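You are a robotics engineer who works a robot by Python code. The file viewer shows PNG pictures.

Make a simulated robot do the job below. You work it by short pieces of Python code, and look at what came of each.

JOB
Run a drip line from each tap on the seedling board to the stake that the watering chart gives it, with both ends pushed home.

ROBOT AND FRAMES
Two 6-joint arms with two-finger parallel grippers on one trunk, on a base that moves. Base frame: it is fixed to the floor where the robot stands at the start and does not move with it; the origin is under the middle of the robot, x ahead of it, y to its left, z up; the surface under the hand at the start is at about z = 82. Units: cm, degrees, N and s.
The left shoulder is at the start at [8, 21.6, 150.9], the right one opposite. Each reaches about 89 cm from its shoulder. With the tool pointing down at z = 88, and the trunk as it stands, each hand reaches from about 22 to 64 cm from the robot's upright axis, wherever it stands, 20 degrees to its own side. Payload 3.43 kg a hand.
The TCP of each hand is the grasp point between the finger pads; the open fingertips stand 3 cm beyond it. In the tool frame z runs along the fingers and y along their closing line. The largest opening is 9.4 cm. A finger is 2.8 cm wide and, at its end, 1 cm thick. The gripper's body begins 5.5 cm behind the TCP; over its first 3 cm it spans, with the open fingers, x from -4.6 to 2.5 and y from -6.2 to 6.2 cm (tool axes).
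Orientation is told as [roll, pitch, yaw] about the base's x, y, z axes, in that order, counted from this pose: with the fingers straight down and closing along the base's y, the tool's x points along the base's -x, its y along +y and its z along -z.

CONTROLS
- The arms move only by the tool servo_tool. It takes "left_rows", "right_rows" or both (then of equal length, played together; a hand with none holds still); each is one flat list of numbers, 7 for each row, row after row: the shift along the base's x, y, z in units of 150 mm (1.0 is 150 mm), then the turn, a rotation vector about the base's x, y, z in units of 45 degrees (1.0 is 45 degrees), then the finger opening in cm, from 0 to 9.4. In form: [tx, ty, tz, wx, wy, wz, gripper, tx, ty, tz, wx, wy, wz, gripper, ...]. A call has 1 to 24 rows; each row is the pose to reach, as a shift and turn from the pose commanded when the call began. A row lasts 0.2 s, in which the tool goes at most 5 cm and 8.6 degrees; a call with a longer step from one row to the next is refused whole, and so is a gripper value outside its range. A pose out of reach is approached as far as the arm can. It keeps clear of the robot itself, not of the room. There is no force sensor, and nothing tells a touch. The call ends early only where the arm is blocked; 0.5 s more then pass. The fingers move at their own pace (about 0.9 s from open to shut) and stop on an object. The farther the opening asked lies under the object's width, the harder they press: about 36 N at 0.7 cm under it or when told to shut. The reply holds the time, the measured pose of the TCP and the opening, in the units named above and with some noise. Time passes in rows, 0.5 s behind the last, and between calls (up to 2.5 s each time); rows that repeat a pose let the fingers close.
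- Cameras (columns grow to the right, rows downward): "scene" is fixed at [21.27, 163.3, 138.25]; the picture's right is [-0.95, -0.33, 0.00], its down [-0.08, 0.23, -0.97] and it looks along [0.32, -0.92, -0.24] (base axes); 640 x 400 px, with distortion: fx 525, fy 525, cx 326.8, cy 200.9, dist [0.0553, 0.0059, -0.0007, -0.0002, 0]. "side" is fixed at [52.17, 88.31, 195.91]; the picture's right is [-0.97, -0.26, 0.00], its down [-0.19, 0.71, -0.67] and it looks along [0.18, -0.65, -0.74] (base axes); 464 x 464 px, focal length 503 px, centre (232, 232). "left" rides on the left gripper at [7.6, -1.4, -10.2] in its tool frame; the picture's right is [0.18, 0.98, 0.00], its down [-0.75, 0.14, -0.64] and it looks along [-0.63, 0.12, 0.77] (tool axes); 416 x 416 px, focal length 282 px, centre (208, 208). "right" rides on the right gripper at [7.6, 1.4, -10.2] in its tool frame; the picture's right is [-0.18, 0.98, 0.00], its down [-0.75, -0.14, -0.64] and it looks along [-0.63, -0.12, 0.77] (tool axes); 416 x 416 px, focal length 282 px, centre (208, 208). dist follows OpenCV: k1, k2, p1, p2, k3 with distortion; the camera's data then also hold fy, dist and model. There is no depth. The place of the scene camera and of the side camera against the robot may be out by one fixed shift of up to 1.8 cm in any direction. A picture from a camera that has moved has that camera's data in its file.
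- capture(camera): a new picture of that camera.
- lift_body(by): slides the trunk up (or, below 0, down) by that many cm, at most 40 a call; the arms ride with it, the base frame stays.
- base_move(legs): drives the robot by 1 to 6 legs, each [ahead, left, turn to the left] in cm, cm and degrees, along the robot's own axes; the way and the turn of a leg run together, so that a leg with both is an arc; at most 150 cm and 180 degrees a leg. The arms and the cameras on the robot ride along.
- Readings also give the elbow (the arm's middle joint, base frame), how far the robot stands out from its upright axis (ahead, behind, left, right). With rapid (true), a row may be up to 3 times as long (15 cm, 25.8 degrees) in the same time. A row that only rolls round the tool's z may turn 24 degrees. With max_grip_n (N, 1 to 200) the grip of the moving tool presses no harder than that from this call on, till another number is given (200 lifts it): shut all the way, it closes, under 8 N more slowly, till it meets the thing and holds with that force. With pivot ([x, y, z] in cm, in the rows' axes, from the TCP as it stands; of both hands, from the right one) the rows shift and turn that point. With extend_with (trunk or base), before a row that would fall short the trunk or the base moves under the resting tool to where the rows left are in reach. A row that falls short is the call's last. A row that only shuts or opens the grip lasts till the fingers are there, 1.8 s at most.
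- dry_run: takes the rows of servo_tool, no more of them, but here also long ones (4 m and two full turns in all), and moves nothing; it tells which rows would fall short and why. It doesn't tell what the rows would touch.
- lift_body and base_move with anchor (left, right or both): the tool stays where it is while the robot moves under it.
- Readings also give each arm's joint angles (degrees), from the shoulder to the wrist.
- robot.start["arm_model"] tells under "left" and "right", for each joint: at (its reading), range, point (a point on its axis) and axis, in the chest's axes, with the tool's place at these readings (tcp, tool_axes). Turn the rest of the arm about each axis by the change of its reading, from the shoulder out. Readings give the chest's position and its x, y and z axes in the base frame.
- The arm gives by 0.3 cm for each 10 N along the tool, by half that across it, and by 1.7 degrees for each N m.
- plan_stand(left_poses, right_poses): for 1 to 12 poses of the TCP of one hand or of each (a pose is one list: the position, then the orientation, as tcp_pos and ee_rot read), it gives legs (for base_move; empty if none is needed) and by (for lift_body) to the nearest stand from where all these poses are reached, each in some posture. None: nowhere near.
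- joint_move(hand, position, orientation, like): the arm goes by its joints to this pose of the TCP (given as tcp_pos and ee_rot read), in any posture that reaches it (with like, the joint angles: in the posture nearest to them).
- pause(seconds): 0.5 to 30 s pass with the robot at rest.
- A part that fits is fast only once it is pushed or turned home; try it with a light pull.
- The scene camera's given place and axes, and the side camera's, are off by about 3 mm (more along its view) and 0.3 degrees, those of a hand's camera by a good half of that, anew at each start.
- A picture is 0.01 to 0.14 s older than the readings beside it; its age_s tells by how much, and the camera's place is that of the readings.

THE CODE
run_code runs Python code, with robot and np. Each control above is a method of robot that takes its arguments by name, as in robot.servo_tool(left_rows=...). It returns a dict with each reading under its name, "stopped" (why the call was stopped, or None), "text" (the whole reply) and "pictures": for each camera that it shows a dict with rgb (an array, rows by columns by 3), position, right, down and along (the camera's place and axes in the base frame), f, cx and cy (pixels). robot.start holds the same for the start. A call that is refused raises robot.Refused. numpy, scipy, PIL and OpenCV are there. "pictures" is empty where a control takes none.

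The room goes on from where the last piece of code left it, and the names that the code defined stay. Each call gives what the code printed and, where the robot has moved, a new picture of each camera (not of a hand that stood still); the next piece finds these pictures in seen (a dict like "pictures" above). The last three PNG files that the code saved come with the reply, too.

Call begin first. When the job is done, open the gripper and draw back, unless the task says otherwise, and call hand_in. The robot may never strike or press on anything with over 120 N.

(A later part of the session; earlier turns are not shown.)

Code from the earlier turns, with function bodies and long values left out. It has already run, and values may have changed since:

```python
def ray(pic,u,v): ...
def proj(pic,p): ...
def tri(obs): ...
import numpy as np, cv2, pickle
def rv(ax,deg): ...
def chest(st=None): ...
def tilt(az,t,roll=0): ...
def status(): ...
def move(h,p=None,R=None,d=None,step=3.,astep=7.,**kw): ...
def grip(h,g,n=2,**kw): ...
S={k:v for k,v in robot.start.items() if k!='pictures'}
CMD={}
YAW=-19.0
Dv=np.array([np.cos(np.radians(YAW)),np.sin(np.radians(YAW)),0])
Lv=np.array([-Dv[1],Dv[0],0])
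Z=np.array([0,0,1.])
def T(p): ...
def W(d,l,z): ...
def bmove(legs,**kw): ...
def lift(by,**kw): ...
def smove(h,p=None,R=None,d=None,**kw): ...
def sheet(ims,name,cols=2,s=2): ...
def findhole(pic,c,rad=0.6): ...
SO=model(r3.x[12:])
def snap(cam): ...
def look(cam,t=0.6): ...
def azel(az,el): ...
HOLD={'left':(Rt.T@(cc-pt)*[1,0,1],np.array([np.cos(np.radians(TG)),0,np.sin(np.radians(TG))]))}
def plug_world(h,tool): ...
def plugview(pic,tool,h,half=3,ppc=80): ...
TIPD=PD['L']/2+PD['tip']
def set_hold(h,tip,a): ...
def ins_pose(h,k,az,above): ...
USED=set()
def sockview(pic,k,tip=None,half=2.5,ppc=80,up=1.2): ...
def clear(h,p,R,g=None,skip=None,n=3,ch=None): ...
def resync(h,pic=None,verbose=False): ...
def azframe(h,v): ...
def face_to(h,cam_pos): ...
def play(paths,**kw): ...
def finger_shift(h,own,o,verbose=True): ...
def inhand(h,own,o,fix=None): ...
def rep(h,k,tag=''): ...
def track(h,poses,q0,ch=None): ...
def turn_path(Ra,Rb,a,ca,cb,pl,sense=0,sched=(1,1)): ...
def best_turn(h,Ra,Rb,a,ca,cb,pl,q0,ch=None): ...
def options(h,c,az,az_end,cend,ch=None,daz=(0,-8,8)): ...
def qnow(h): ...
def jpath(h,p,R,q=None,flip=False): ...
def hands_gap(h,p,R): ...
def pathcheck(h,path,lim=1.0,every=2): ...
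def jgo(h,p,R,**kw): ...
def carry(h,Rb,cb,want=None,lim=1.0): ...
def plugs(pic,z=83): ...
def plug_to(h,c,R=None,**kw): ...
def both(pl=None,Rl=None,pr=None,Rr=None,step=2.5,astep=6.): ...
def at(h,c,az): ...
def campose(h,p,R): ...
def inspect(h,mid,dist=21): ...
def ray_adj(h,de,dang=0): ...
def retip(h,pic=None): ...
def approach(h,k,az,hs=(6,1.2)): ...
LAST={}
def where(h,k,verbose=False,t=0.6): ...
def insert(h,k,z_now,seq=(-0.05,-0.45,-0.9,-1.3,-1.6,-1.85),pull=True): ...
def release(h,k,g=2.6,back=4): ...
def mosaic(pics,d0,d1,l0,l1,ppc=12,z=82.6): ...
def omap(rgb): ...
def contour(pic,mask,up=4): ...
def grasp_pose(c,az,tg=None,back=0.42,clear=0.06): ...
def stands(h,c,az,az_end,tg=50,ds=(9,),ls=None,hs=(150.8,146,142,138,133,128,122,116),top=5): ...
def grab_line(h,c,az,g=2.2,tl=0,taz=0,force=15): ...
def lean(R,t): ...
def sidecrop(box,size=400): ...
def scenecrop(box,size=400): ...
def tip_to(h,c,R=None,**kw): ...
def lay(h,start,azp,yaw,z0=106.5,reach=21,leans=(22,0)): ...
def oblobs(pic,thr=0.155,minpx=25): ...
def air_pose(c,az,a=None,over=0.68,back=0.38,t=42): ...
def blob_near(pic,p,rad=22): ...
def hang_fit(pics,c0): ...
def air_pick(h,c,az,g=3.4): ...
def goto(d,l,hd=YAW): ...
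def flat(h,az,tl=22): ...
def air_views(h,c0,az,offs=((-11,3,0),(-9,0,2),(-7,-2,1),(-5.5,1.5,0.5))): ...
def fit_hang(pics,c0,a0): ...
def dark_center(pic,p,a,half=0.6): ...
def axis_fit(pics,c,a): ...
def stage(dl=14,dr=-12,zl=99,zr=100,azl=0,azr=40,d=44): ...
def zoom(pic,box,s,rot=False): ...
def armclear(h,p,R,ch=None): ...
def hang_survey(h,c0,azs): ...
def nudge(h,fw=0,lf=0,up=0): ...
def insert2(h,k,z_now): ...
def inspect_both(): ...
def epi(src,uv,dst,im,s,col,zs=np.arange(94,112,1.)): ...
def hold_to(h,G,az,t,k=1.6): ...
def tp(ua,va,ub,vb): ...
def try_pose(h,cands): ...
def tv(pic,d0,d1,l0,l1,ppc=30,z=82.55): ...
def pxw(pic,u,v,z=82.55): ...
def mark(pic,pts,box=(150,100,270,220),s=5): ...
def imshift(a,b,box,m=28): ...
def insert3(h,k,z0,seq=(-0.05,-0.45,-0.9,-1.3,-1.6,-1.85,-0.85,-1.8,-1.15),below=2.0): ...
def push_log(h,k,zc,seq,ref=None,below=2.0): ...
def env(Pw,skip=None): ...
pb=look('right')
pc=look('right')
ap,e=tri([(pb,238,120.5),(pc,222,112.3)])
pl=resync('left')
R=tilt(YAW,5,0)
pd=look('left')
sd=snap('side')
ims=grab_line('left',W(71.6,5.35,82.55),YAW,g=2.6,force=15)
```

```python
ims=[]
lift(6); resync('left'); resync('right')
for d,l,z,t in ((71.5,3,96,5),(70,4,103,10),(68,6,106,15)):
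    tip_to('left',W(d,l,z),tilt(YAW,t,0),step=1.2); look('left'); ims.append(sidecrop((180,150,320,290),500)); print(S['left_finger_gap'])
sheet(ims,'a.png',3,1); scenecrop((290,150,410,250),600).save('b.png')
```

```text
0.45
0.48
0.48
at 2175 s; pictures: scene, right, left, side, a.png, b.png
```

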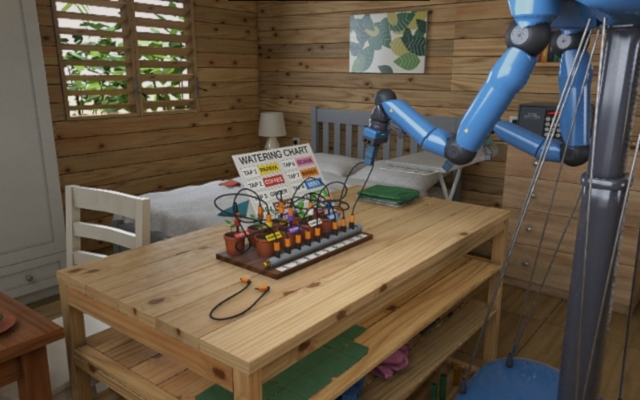

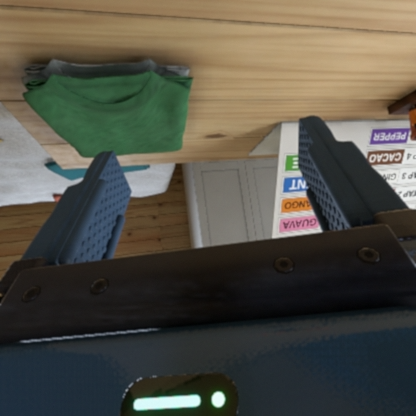

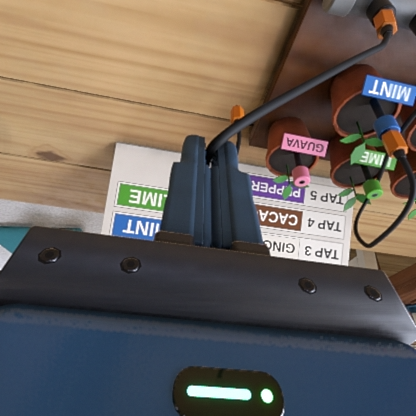

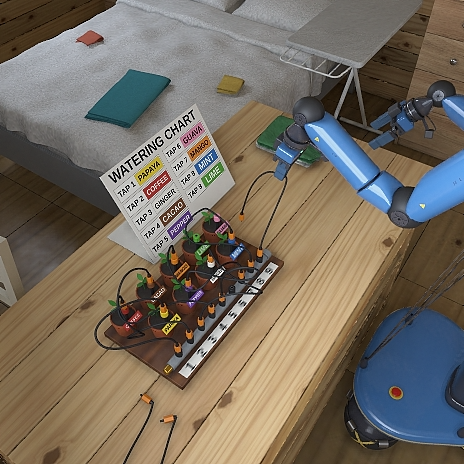

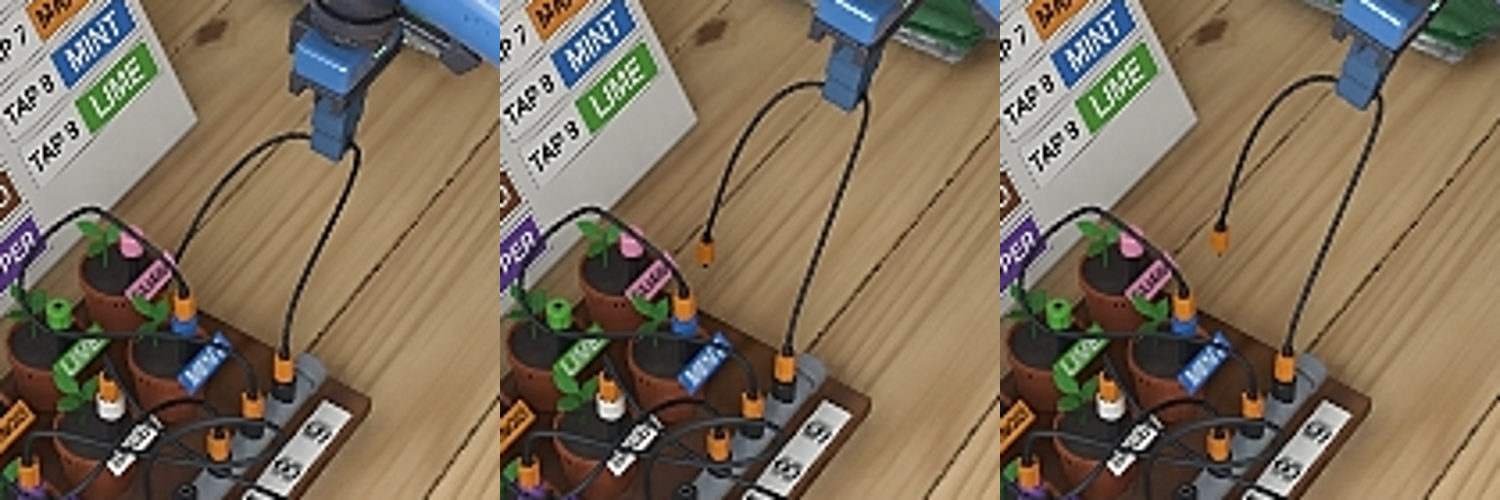

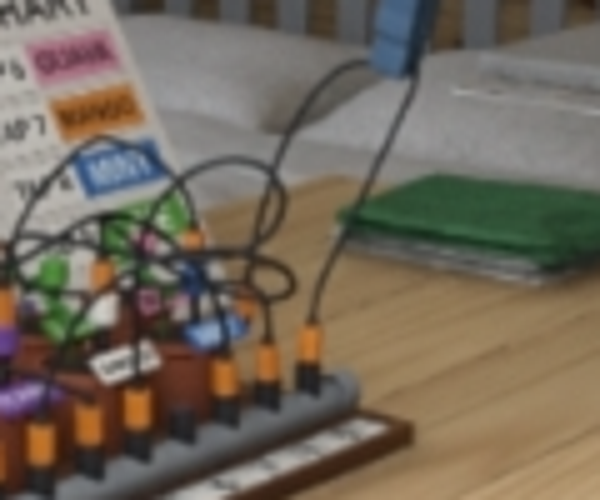

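```python
tip_to('left',W(64,8.5,106),tilt(YAW-30,22,0),step=1.2)
bmove([[0,14,0]],anchor='left'); resync('left'); resync('right')
lift(-5,anchor='left'); pl=resync('left'); resync('right'); status(); sd=snap('side')
print([(round(b[0],1),round(b[1],1),b[2]) for b in oblobs(pl)]); sidecrop((180,150,320,290),600).save('a.png')
```

```text
base [8.39, -1.49, -18.9] [8.42 1.32 0.  ]
left [ 62.41 -12.45 108.75] [ -0.1 -21.7 -48.8] gap 0.46 q [ -15.    20.     0.   112.1    6.1 -110.9  -11.9] err [0.03 0.01 0.04] 0.01
right [ 45.11 -35.2   98.05] [  0.3 -42.1   0.9] gap 9.38 q [  7.6 -15.2   0.  124.6  19.1 -71.9 -27.1] err [-0.02 -0.02  0.08] 0.15
chest [8.02, -1.23, 142.15] base [8.39, -1.49, -18.9] t 2184.5
[(np.float64(322.9), np.float64(7.1), 428), (np.float64(316.0), np.float64(34.7), 169), (np.float64(386.0), np.float64(60.2), 400), (np.float64(244.1), np.float64(97.5), 204), (np.float64(368.7), np.float64(93.2), 51), (np.float64(326.7), np.float64(122.5), 188), (np.float64(383.7), np.float64(118.7), 41), (np.float64(350.7), np.float64(141.9), 40), (np.float64(365.6), np.float64(183.4), 727)]
at 2184 s; pictures: scene, right, left, side, a.png
```

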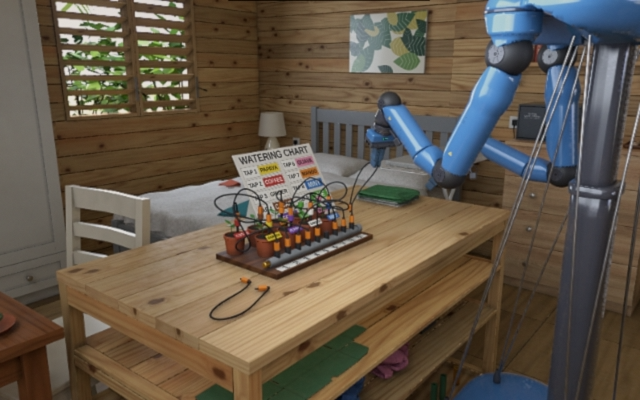

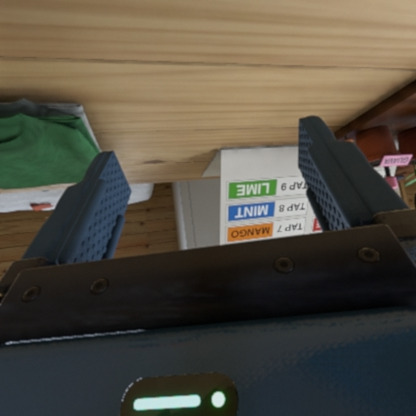

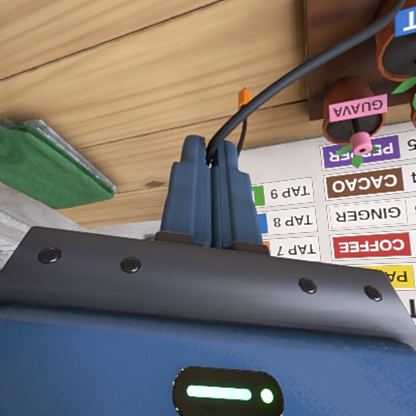

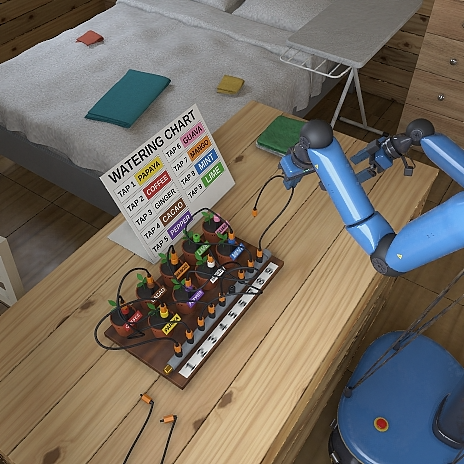

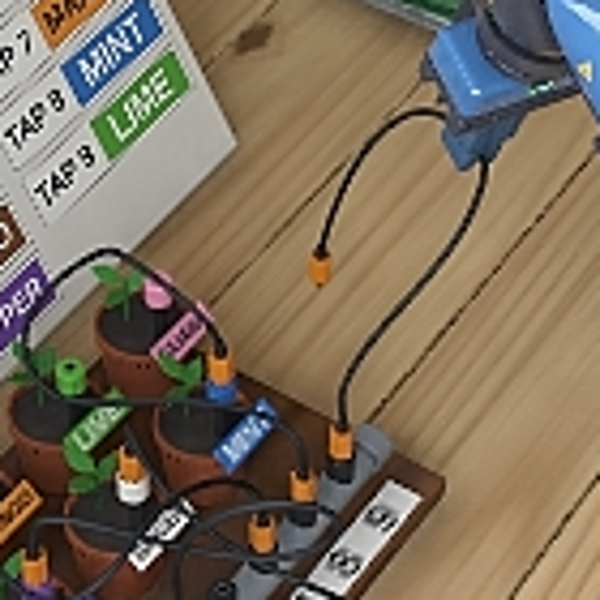

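```python
c0,e=tri([(sd,254.5,212.8),(pl,244.1,96.5)]); print(T(c0),e)
for az in (15,30,45,60,75):
    p,R,_=air_pose(c0,az); f=azel(YAW+az,0); print(az,armclear('right',p,R),round(hands_gap('right',p,R),1),round(hands_gap('right',p-f*6+Z*2,R),1),clear('right',p,R,9.4,n=2))
```

```text
[75.52  7.1  86.59] [array([-0.3, -0.7]), array([ 0.3, -2.1])]
15 ([-27.0, 25.0, 0.0, 59.0, -12.0, -43.0, 19.0], 44, 'elbow', [32.0, -12.0, 111.0], 'wrist', [60.0, 3.0, 103.0], 'table', 16.3) 1.2 4.0 [(3.2, 'finger', 'board'), (5.3, 'finger', 'pot guava')]
30 ([-23.0, 24.0, 0.0, 60.0, 7.0, -42.0, -11.0], 45, 'elbow', [33.0, -13.0, 111.0], 'wrist', [62.0, -1.0, 103.0], 'table', 16.3) 3.6 6.8 [(3.9, 'finger', 'board'), (5.7, 'cam', 'table')]
45 ([-18.0, 27.0, 0.0, 55.0, 25.0, -46.0, -38.0], 40, 'elbow', [35.0, -14.0, 112.0], 'wrist', [64.0, -4.0, 103.0], 'table', 16.3) 6.6 8.7 [(4.7, 'finger', 'board'), (5.7, 'cam', 'table')]
60 ([-14.0, 33.0, 0.0, 45.0, 37.0, -52.0, -62.0], 30, 'elbow', [38.0, -14.0, 114.0], 'wrist', [67.0, -7.0, 103.0], 'table', 16.3) 9.5 11.1 [(5.5, 'finger', 'board'), (5.7, 'cam', 'table')]
75 None 11.1 13.2 [(5.7, 'cam', 'table'), (6.7, 'finger', 'board')]
at 2184 s; pictures: none, as the robot has not moved
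```

```python
grip('right',6.5,n=1)
p,R,_=air_pose(c0,55); smove('right',p-azel(YAW+55,0)*13+Z*5,R,step=2)
c,a,P=hang_survey('right',c0,(58,42,27))
```

```text
[232. 200. 688.] [214. 171.]
[ 240.  195. 1000.] [214. 164.]
[75.85  9.5  88.85] [[0.1, 0.9], [-0.1, -1.0]]
[230. 194. 643.] [215. 166.]
[74.39  7.69 89.14] [[2.7, -0.4], [-5.3, -1.6], [2.7, 2.1]]
0.3 0.67 2.1
-0.65 -0.2 4.9
-0.38 0.47 11.5
0.27 0.7 2.1
-0.65 -0.2 5.3
0.68 0.5 6.8
axis [-0.07 -0.16 -0.98]
at 2194 s; pictures: scene, right, side, b.png
```

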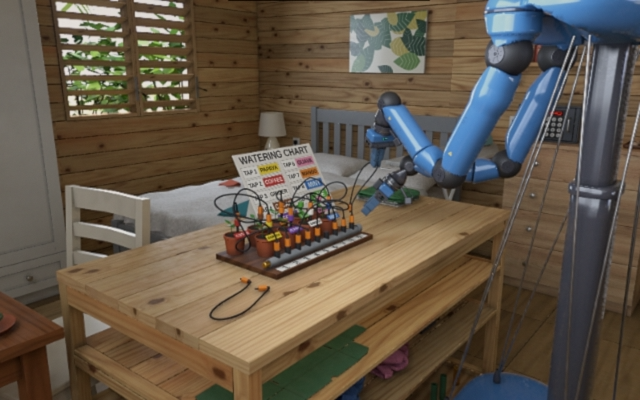

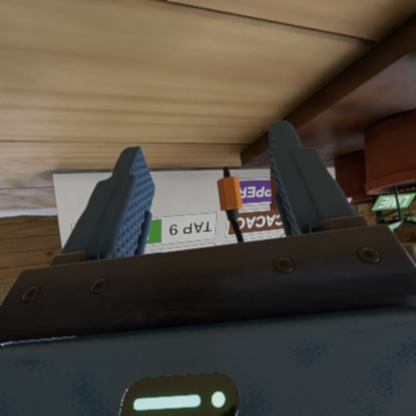

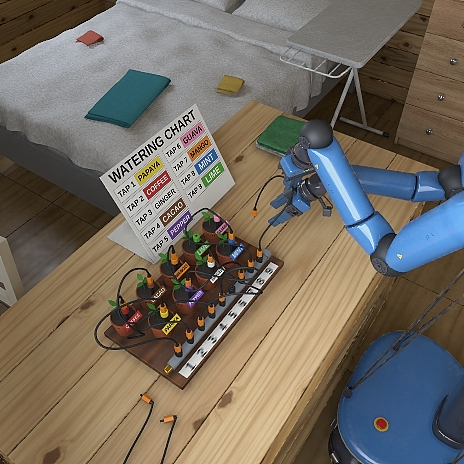

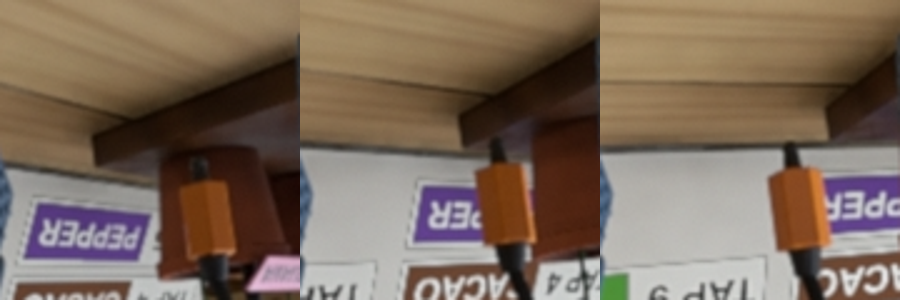

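```python
c1,e=tri([(P[0],232.8,197.2),(P[1],232,192),(P[2],229.6,193.6)]); print(T(c1),e)
P2=[]
for az in (22,40,58):
    p,R,_=air_pose(c1,az); f=azel(YAW+az,0); print(hands_gap('right',p-f*4+Z*2.2,R)); smove('right',p-f*4+Z*2.2,R,step=1.5); P2.append(look('right',0.8)); print(np.round(blob_near(P2[-1],c1)[:3],1),np.round(proj(P2[-1],c1),1))
sheet([mark(x,[c1,c1-Z*TIPD],box=(170,110,250,200),s=6) for x in P2],'a.png',3,1)
```

```text
[74.38  7.48 89.  ] [array([-0.1,  0.1]), array([ 0.1, -0.6]), array([-0. ,  0.5])]
2.871941066762836
[213.4 157.5 682. ] [211.  158.1]
4.982987883782333
[211.5 156.6 706. ] [210.9 156.7]
7.601473600555302
[209.8 156.9 718. ] [211.7 156.2]
at 2200 s; pictures: scene, right, side, a.png
```

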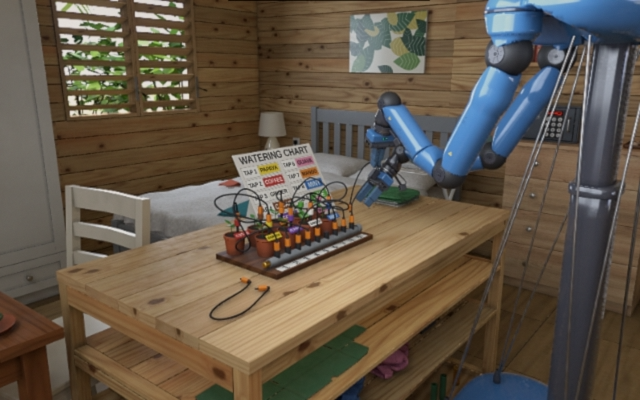

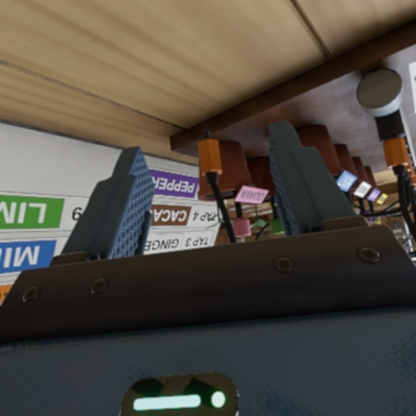

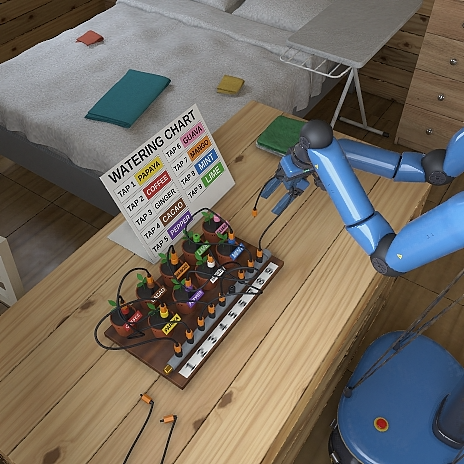

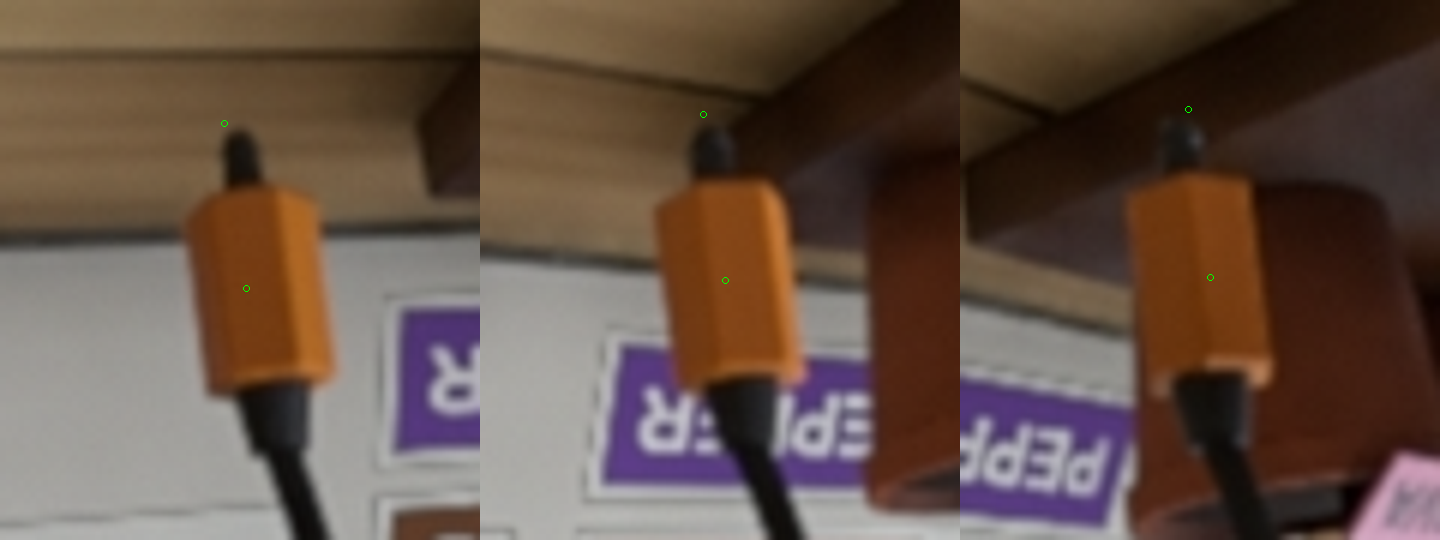

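```python
c,e=tri([(x,*blob_near(x,c1)[:2]) for x in P2]); print(T(c),e); print(T(axis_fit(P2[:2],c,-Z)))
p,R,_=air_pose(c,42); smove('right',p-azel(YAW+42,0)*4+Z*1,R,step=1.5)
ims=air_pick('right',c-azel(YAW+42,0)*0.05,42); sheet(ims,'b.png',3,1)
```

```text
[74.78  7.79 88.84] [array([0.1, 0.2]), array([-0.2,  0.2]), array([ 0.1, -0.4])]
0.42 0.76 0.1
0.38 0.73 0.8
[ 0.04  0.01 -1.  ]
hands 5.028601738237725 [(7.1, 'finger', 'board'), (7.3, 'finger', 'pot guava'), (8.0, 'cam', 'table')]
tip off [-0.   -0.2   0.22] score 0.36 fwd 0.04
right own tip [ 0.08 -0.1 ] 0.47
gap 1.43 1.43
(array([-0.7 , -0.07,  2.75]), array([0.67, 0.  , 0.74]))
at 2209 s; pictures: scene, right, side, b.png
```

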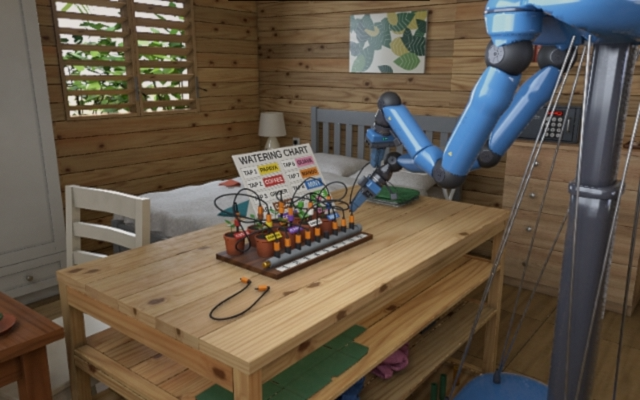

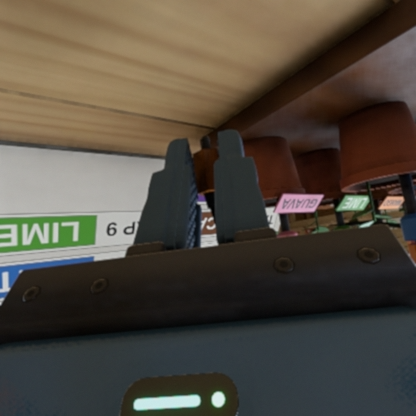

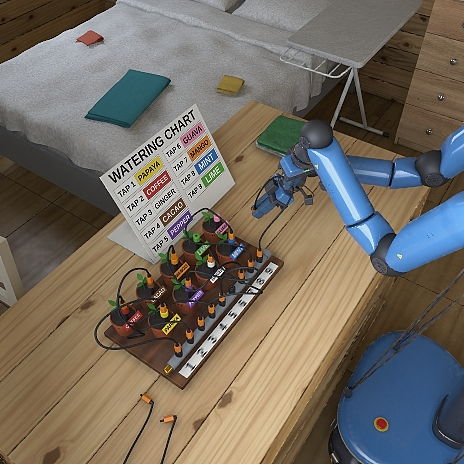

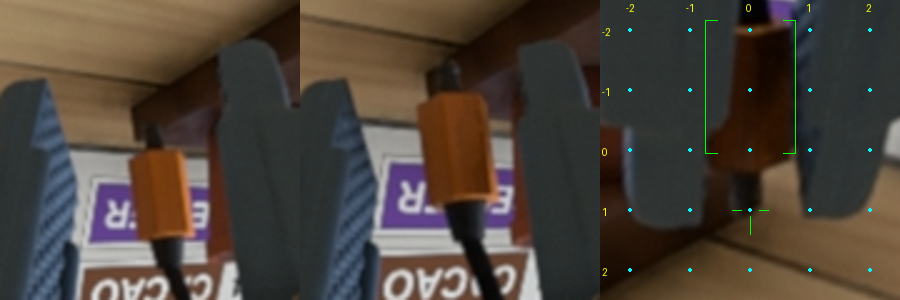

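```python
Ro=tilt(YAW-35,40,0); cp=campose('left',np.zeros(3),Ro); _,dd=ray(cp,208-88,150); off=-(cp['position']+dd*21)+Ro[:,2]*3; print('left tip rel. to plug',T(off))
tapc=SO[9]+Z*3.3
for mid in (W(64,0,91),W(66,2,92),W(63,3,92)):
    tip=mid+off; print(T(mid),T(tip).round(1),round(np.linalg.norm(tip-tapc),1),clear('left',tip-Ro[:,2]*3,Ro,n=2),armclear('left',tip-Ro[:,2]*3,Ro))
print(np.linalg.norm(CMD['left'][0]+CMD['left'][1][:,2]*3-tapc))
```

```text
left tip rel. to plug [-0.86  7.54  1.51]
[64.  0. 91.] [63.1  7.5 92.5] 13.2 [(8.1, 'body', 9), (9.4, 'finger', 'pipe')] ([-11.0, 0.0, 0.0, 105.0, 16.0, -68.0, -25.0], 42, 'elbow', [20.0, 22.0, 106.0], 'wrist', [51.0, 16.0, 111.0], 9, 19.0)
[66.  2. 92.] [65.1  9.5 93.5] 11.2 [(7.6, 'body', 9), (7.9, 'finger', 9)] ([-8.0, 3.0, 0.0, 103.0, 18.0, -71.0, -28.0], 44, 'elbow', [22.0, 22.0, 106.0], 'wrist', [53.0, 18.0, 112.0], 9, 18.5)
[63.  3. 92.] [62.1 10.5 93.5] 10.6 [(7.9, 'finger', 9), (8.0, 'finger', 'pipe')] ([-7.0, -2.0, 0.0, 109.0, 19.0, -72.0, -29.0], 38, 'elbow', [19.0, 23.0, 106.0], 'wrist', [50.0, 19.0, 112.0], 9, 20.0)
19.203988826160785
at 2209 s; pictures: none, as the robot has not moved
```

```python
both(None,None,*at('right',W(72,-3,91),45))
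im2,own2,ob2=inspect('right',W(64,-3,91)); tr=retip('right',own2)
sheet([im2,plugview(own2,own2['tool'],'right')[0],sidecrop((200,130,360,290),480)],'a.png',3,1)
```

```text
obs tip [ 0.33 -0.02] 0.89 e in tool [ 0.74  0.   -0.67]
finger edges: end 0.09 +x side 0.15
finger shift along e,a -0.05 0.17
right own tip [-0.07  0.08] 0.97
at 2213 s; pictures: scene, right, left, side, a.png
```

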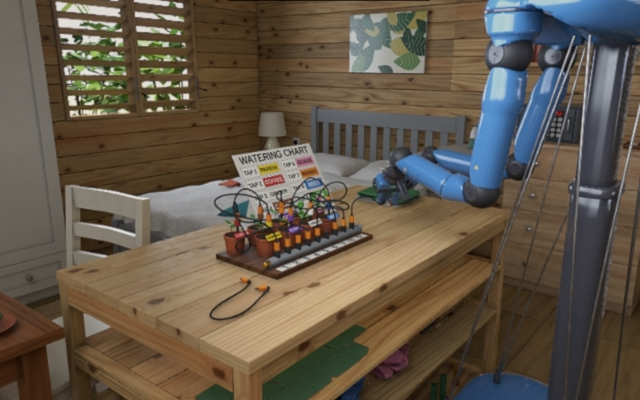

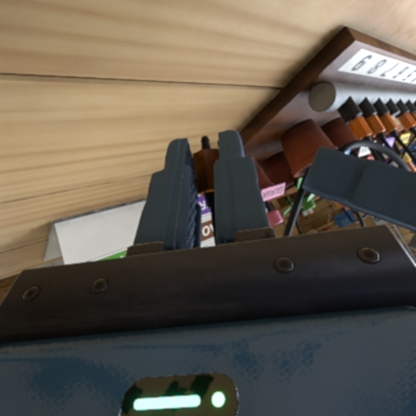

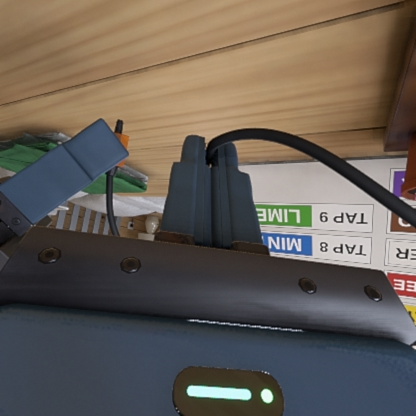

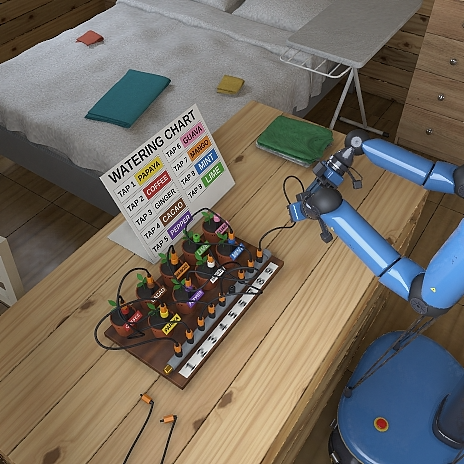

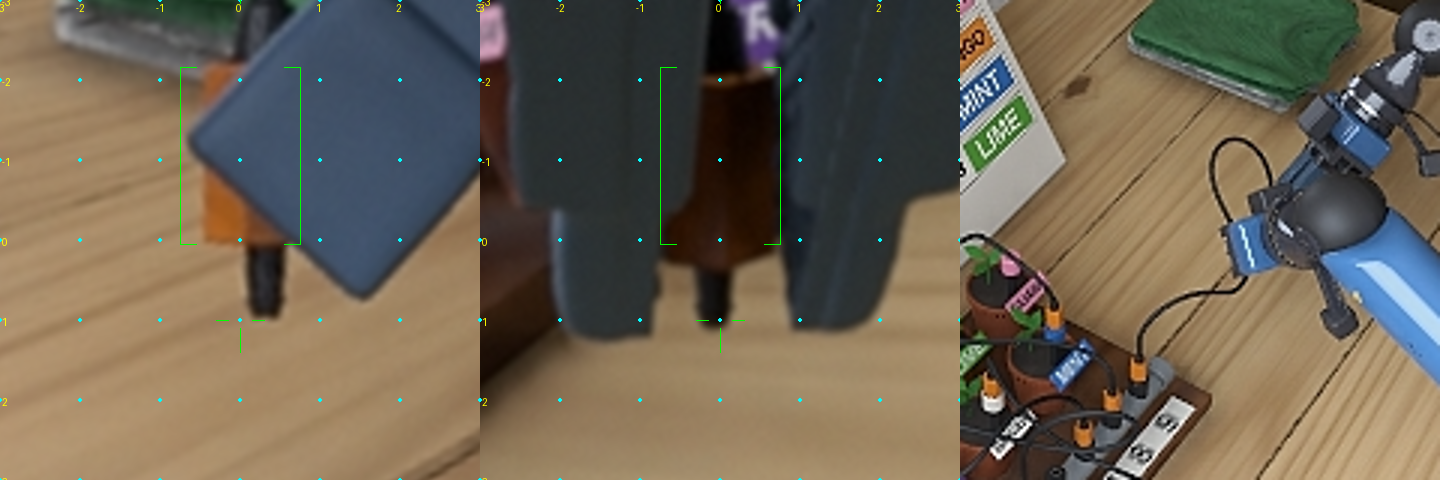

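```python
set_hold('right',own2['tool'][1].T@(tr[0]-own2['tool'][0]),HOLD['right'][1]); ray_adj('right',-0.32)
def ltip(d,l,z,az,t): R=tilt(YAW+az,t,0); return W(d,l,z)-R[:,2]*3,R
def spans():
    tip=CMD['left'][0]+CMD['left'][1][:,2]*3; cw,aw=plug_world('right',CMD['right']); return round(np.linalg.norm(tip-SO[9]-Z*3.3),1),round(np.linalg.norm(tip-cw+aw*2),1)
for hz in (142,135):
    ch=(W(8.8,29,hz),rv(Z,YAW)); print(armclear('left',*ltip(64,13,106,-30,40),ch),armclear('left',*ltip(67,25,108,-20,42),ch),armclear('right',*at('right',W(76,2,99),60),ch))
both(*ltip(64,13,106,-30,40),*at('right',W(75,2,98),60)); print(spans())
sidecrop((170,120,360,310),600).save('a.png')
```

```text
right hold (array([-0.51,  0.03,  2.5 ]), array([0.67, 0.  , 0.74]))
([-41.0, 22.0, 0.0, 101.0, -7.0, -84.0, 10.0], 31, 'elbow', [29.0, 39.0, 110.0], 'wrist', [51.0, 21.0, 124.0], 'table', 20.9) ([-30.0, 16.0, 0.0, 113.0, -6.0, -88.0, 7.0], 27, 'elbow', [29.0, 44.0, 108.0], 'wrist', [52.0, 30.0, 125.0], 'table', 19.7) ([20.0, 33.0, 0.0, 67.0, 41.0, -91.0, -76.0], 24, 'elbow', [38.0, -1.0, 114.0], 'wrist', [68.0, -12.0, 116.0], 'table', 24.0)
([-41.0, 28.0, 0.0, 106.0, -7.0, -95.0, 8.0], 20, 'elbow', [32.0, 37.0, 105.0], 'wrist', [51.0, 21.0, 124.0], 'table', 15.5) ([-30.0, 23.0, 0.0, 117.0, -7.0, -99.0, 6.0], 16, 'elbow', [32.0, 42.0, 103.0], 'wrist', [52.0, 30.0, 125.0], 'table', 14.1) ([20.0, 35.0, 0.0, 76.0, 42.0, -100.0, -69.0], 15, 'elbow', [39.0, -1.0, 108.0], 'wrist', [68.0, -12.0, 116.0], 'table', 17.9)
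(np.float64(16.4), np.float64(16.7))
at 2215 s; pictures: scene, right, left, side, a.png
```

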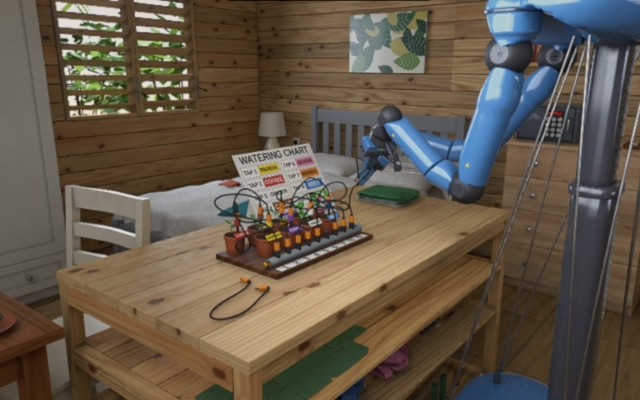

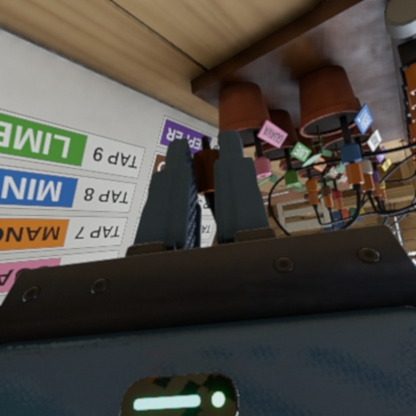

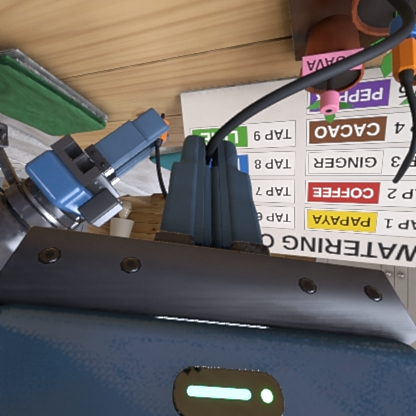

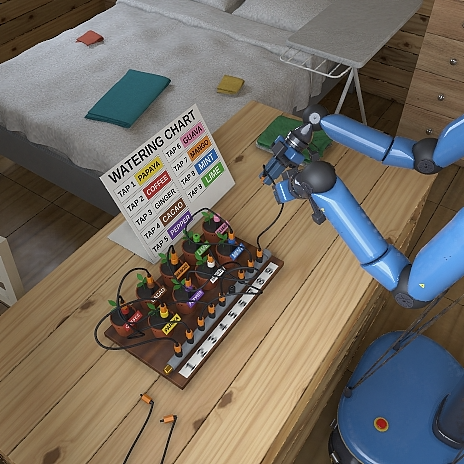

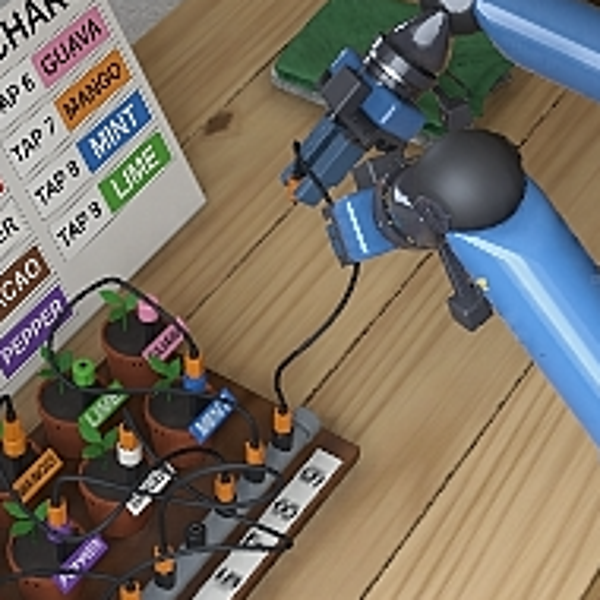

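```python
bmove([[0.3,27.5,0]],anchor='both'); resync('left'); resync('right'); print(spans())
lift(-7.5,anchor='both'); resync('left'); resync('right'); print(spans(),chest()[0],armclear('right',*ins_pose('right','lime',85,-2)))
both(*ltip(66,17,107,-20,42),*at('right',W(79,8,101),75)); print(spans()); pa=look('right')
both(*ltip(67,21,107.5,-15,42),*at('right',W(80.4,14,99),84)); print(spans()); pb=look('right')
sheet([sockview(x,k,half=1.6,ppc=110,up=0.2) for x in (pa,pb) for k in ('guava','lime')],'a.png',4,1); sidecrop((170,120,360,310),600).save('b.png')
```

```text
base [16.7, 24.71, -18.5] [ 7.75 28.8   0.  ]
(np.float64(16.6), np.float64(16.9))
(np.float64(16.6), np.float64(17.0)) [ 17.18  24.56 134.82] ([-5.0, 54.0, 0.0, 33.0, 42.0, -81.0, -84.0], 18, 'elbow', [48.0, 10.0, 116.0], 'wrist', [79.0, 13.0, 111.0], 'guava', 12.8)
(np.float64(16.0), np.float64(16.3))
(np.float64(16.2), np.float64(16.5))
at 2228 s; pictures: scene, right, left, side, a.png, b.png
```

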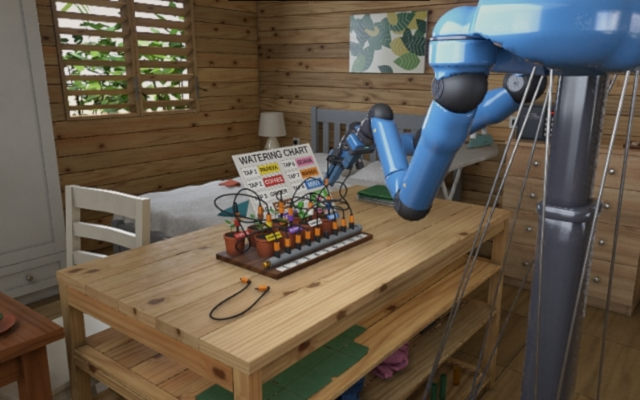

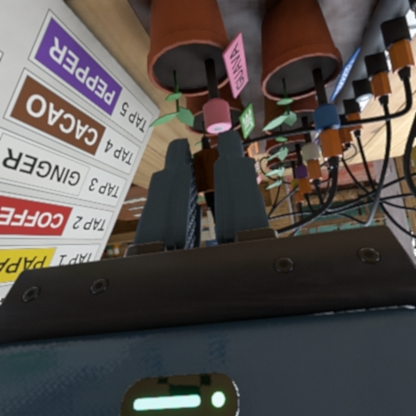

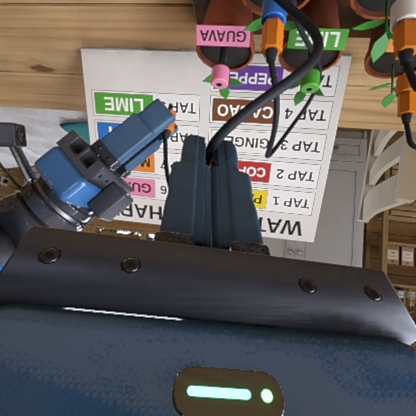

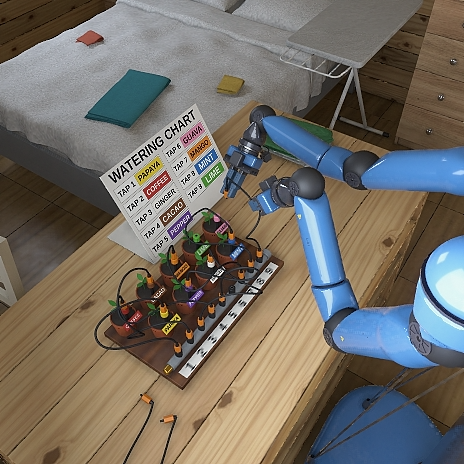

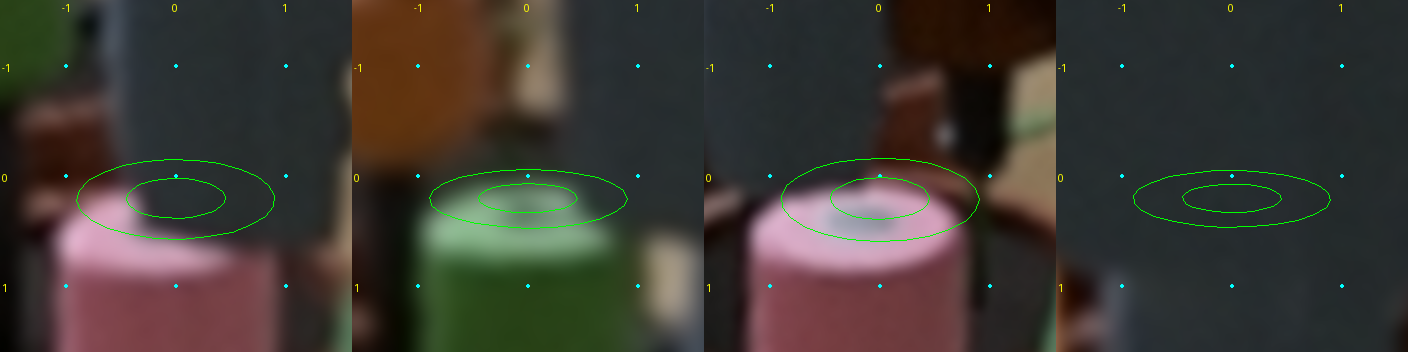

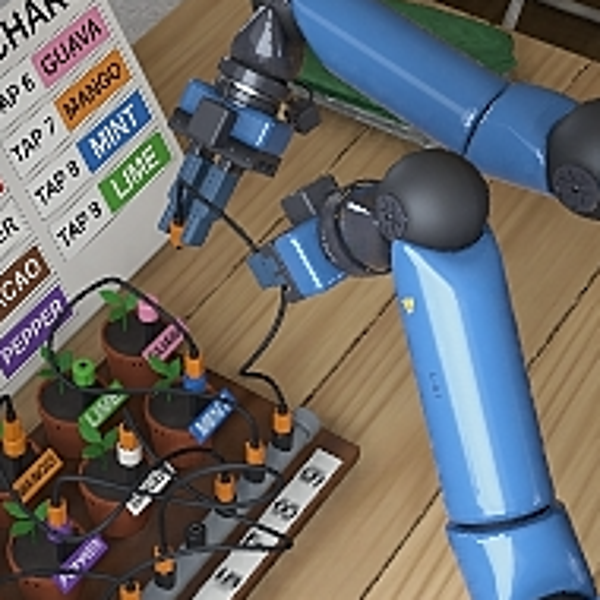

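```python
pl=look('left')
for k in ('guava','lime'):
    print(k,findhole(pl,SO[k],0.9) if False else '')
sheet([sockview(pl,k,half=1.6,ppc=110,up=0.2) for k in ('guava','lime')],'a.png',2,1)
```

```text
guava 
lime
at 2229 s; pictures: scene, side, a.png
```

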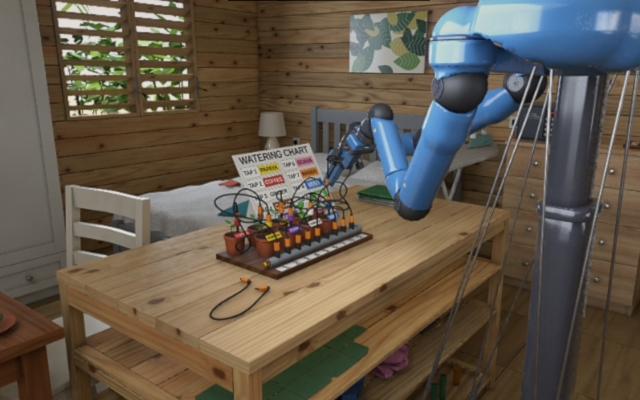

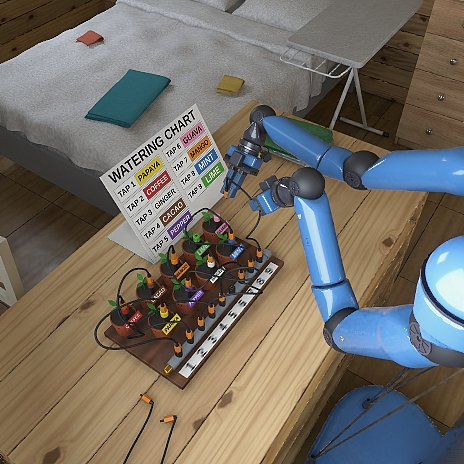

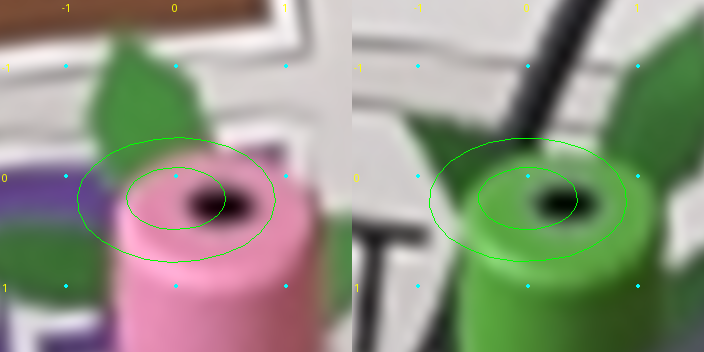

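```python
for x,k in ((pl,'guava'),(pl,'lime'),(pb,'guava')):
    uv,s,dx=findhole(x,SO[k]-Lv*0.4-Dv*0.1,0.4); print(x['cam'],k,round(s,2),np.round(dx+[-0.1,-0.4],2))
for k in SO: SO[k]=SO[k]-Lv*0.40-Dv*0.15
BSH=np.array([-0.25,-2.7,0]); USED.add(6); LAST['right']=np.zeros(3)
both(*ltip(67,26,107.5,-12,42),*at('right',W(80.2,24,98.2),85)); print(spans()); pr=look('right')
sheet([zoom(pr,(108,20,328,240),2.5,True),sockview(pr,'lime',half=2.5,ppc=110,up=0.2),sidecrop((170,140,330,300),550)],'a.png',3,1)
```

```text
left guava 0.01 [-0.17 -0.39]
left lime 0.04 [-0.02 -0.36]
right guava 0.35 [-0.19 -0.54]
(np.float64(17.2), np.float64(15.2))
at 2231 s; pictures: scene, right, left, side, a.png
```

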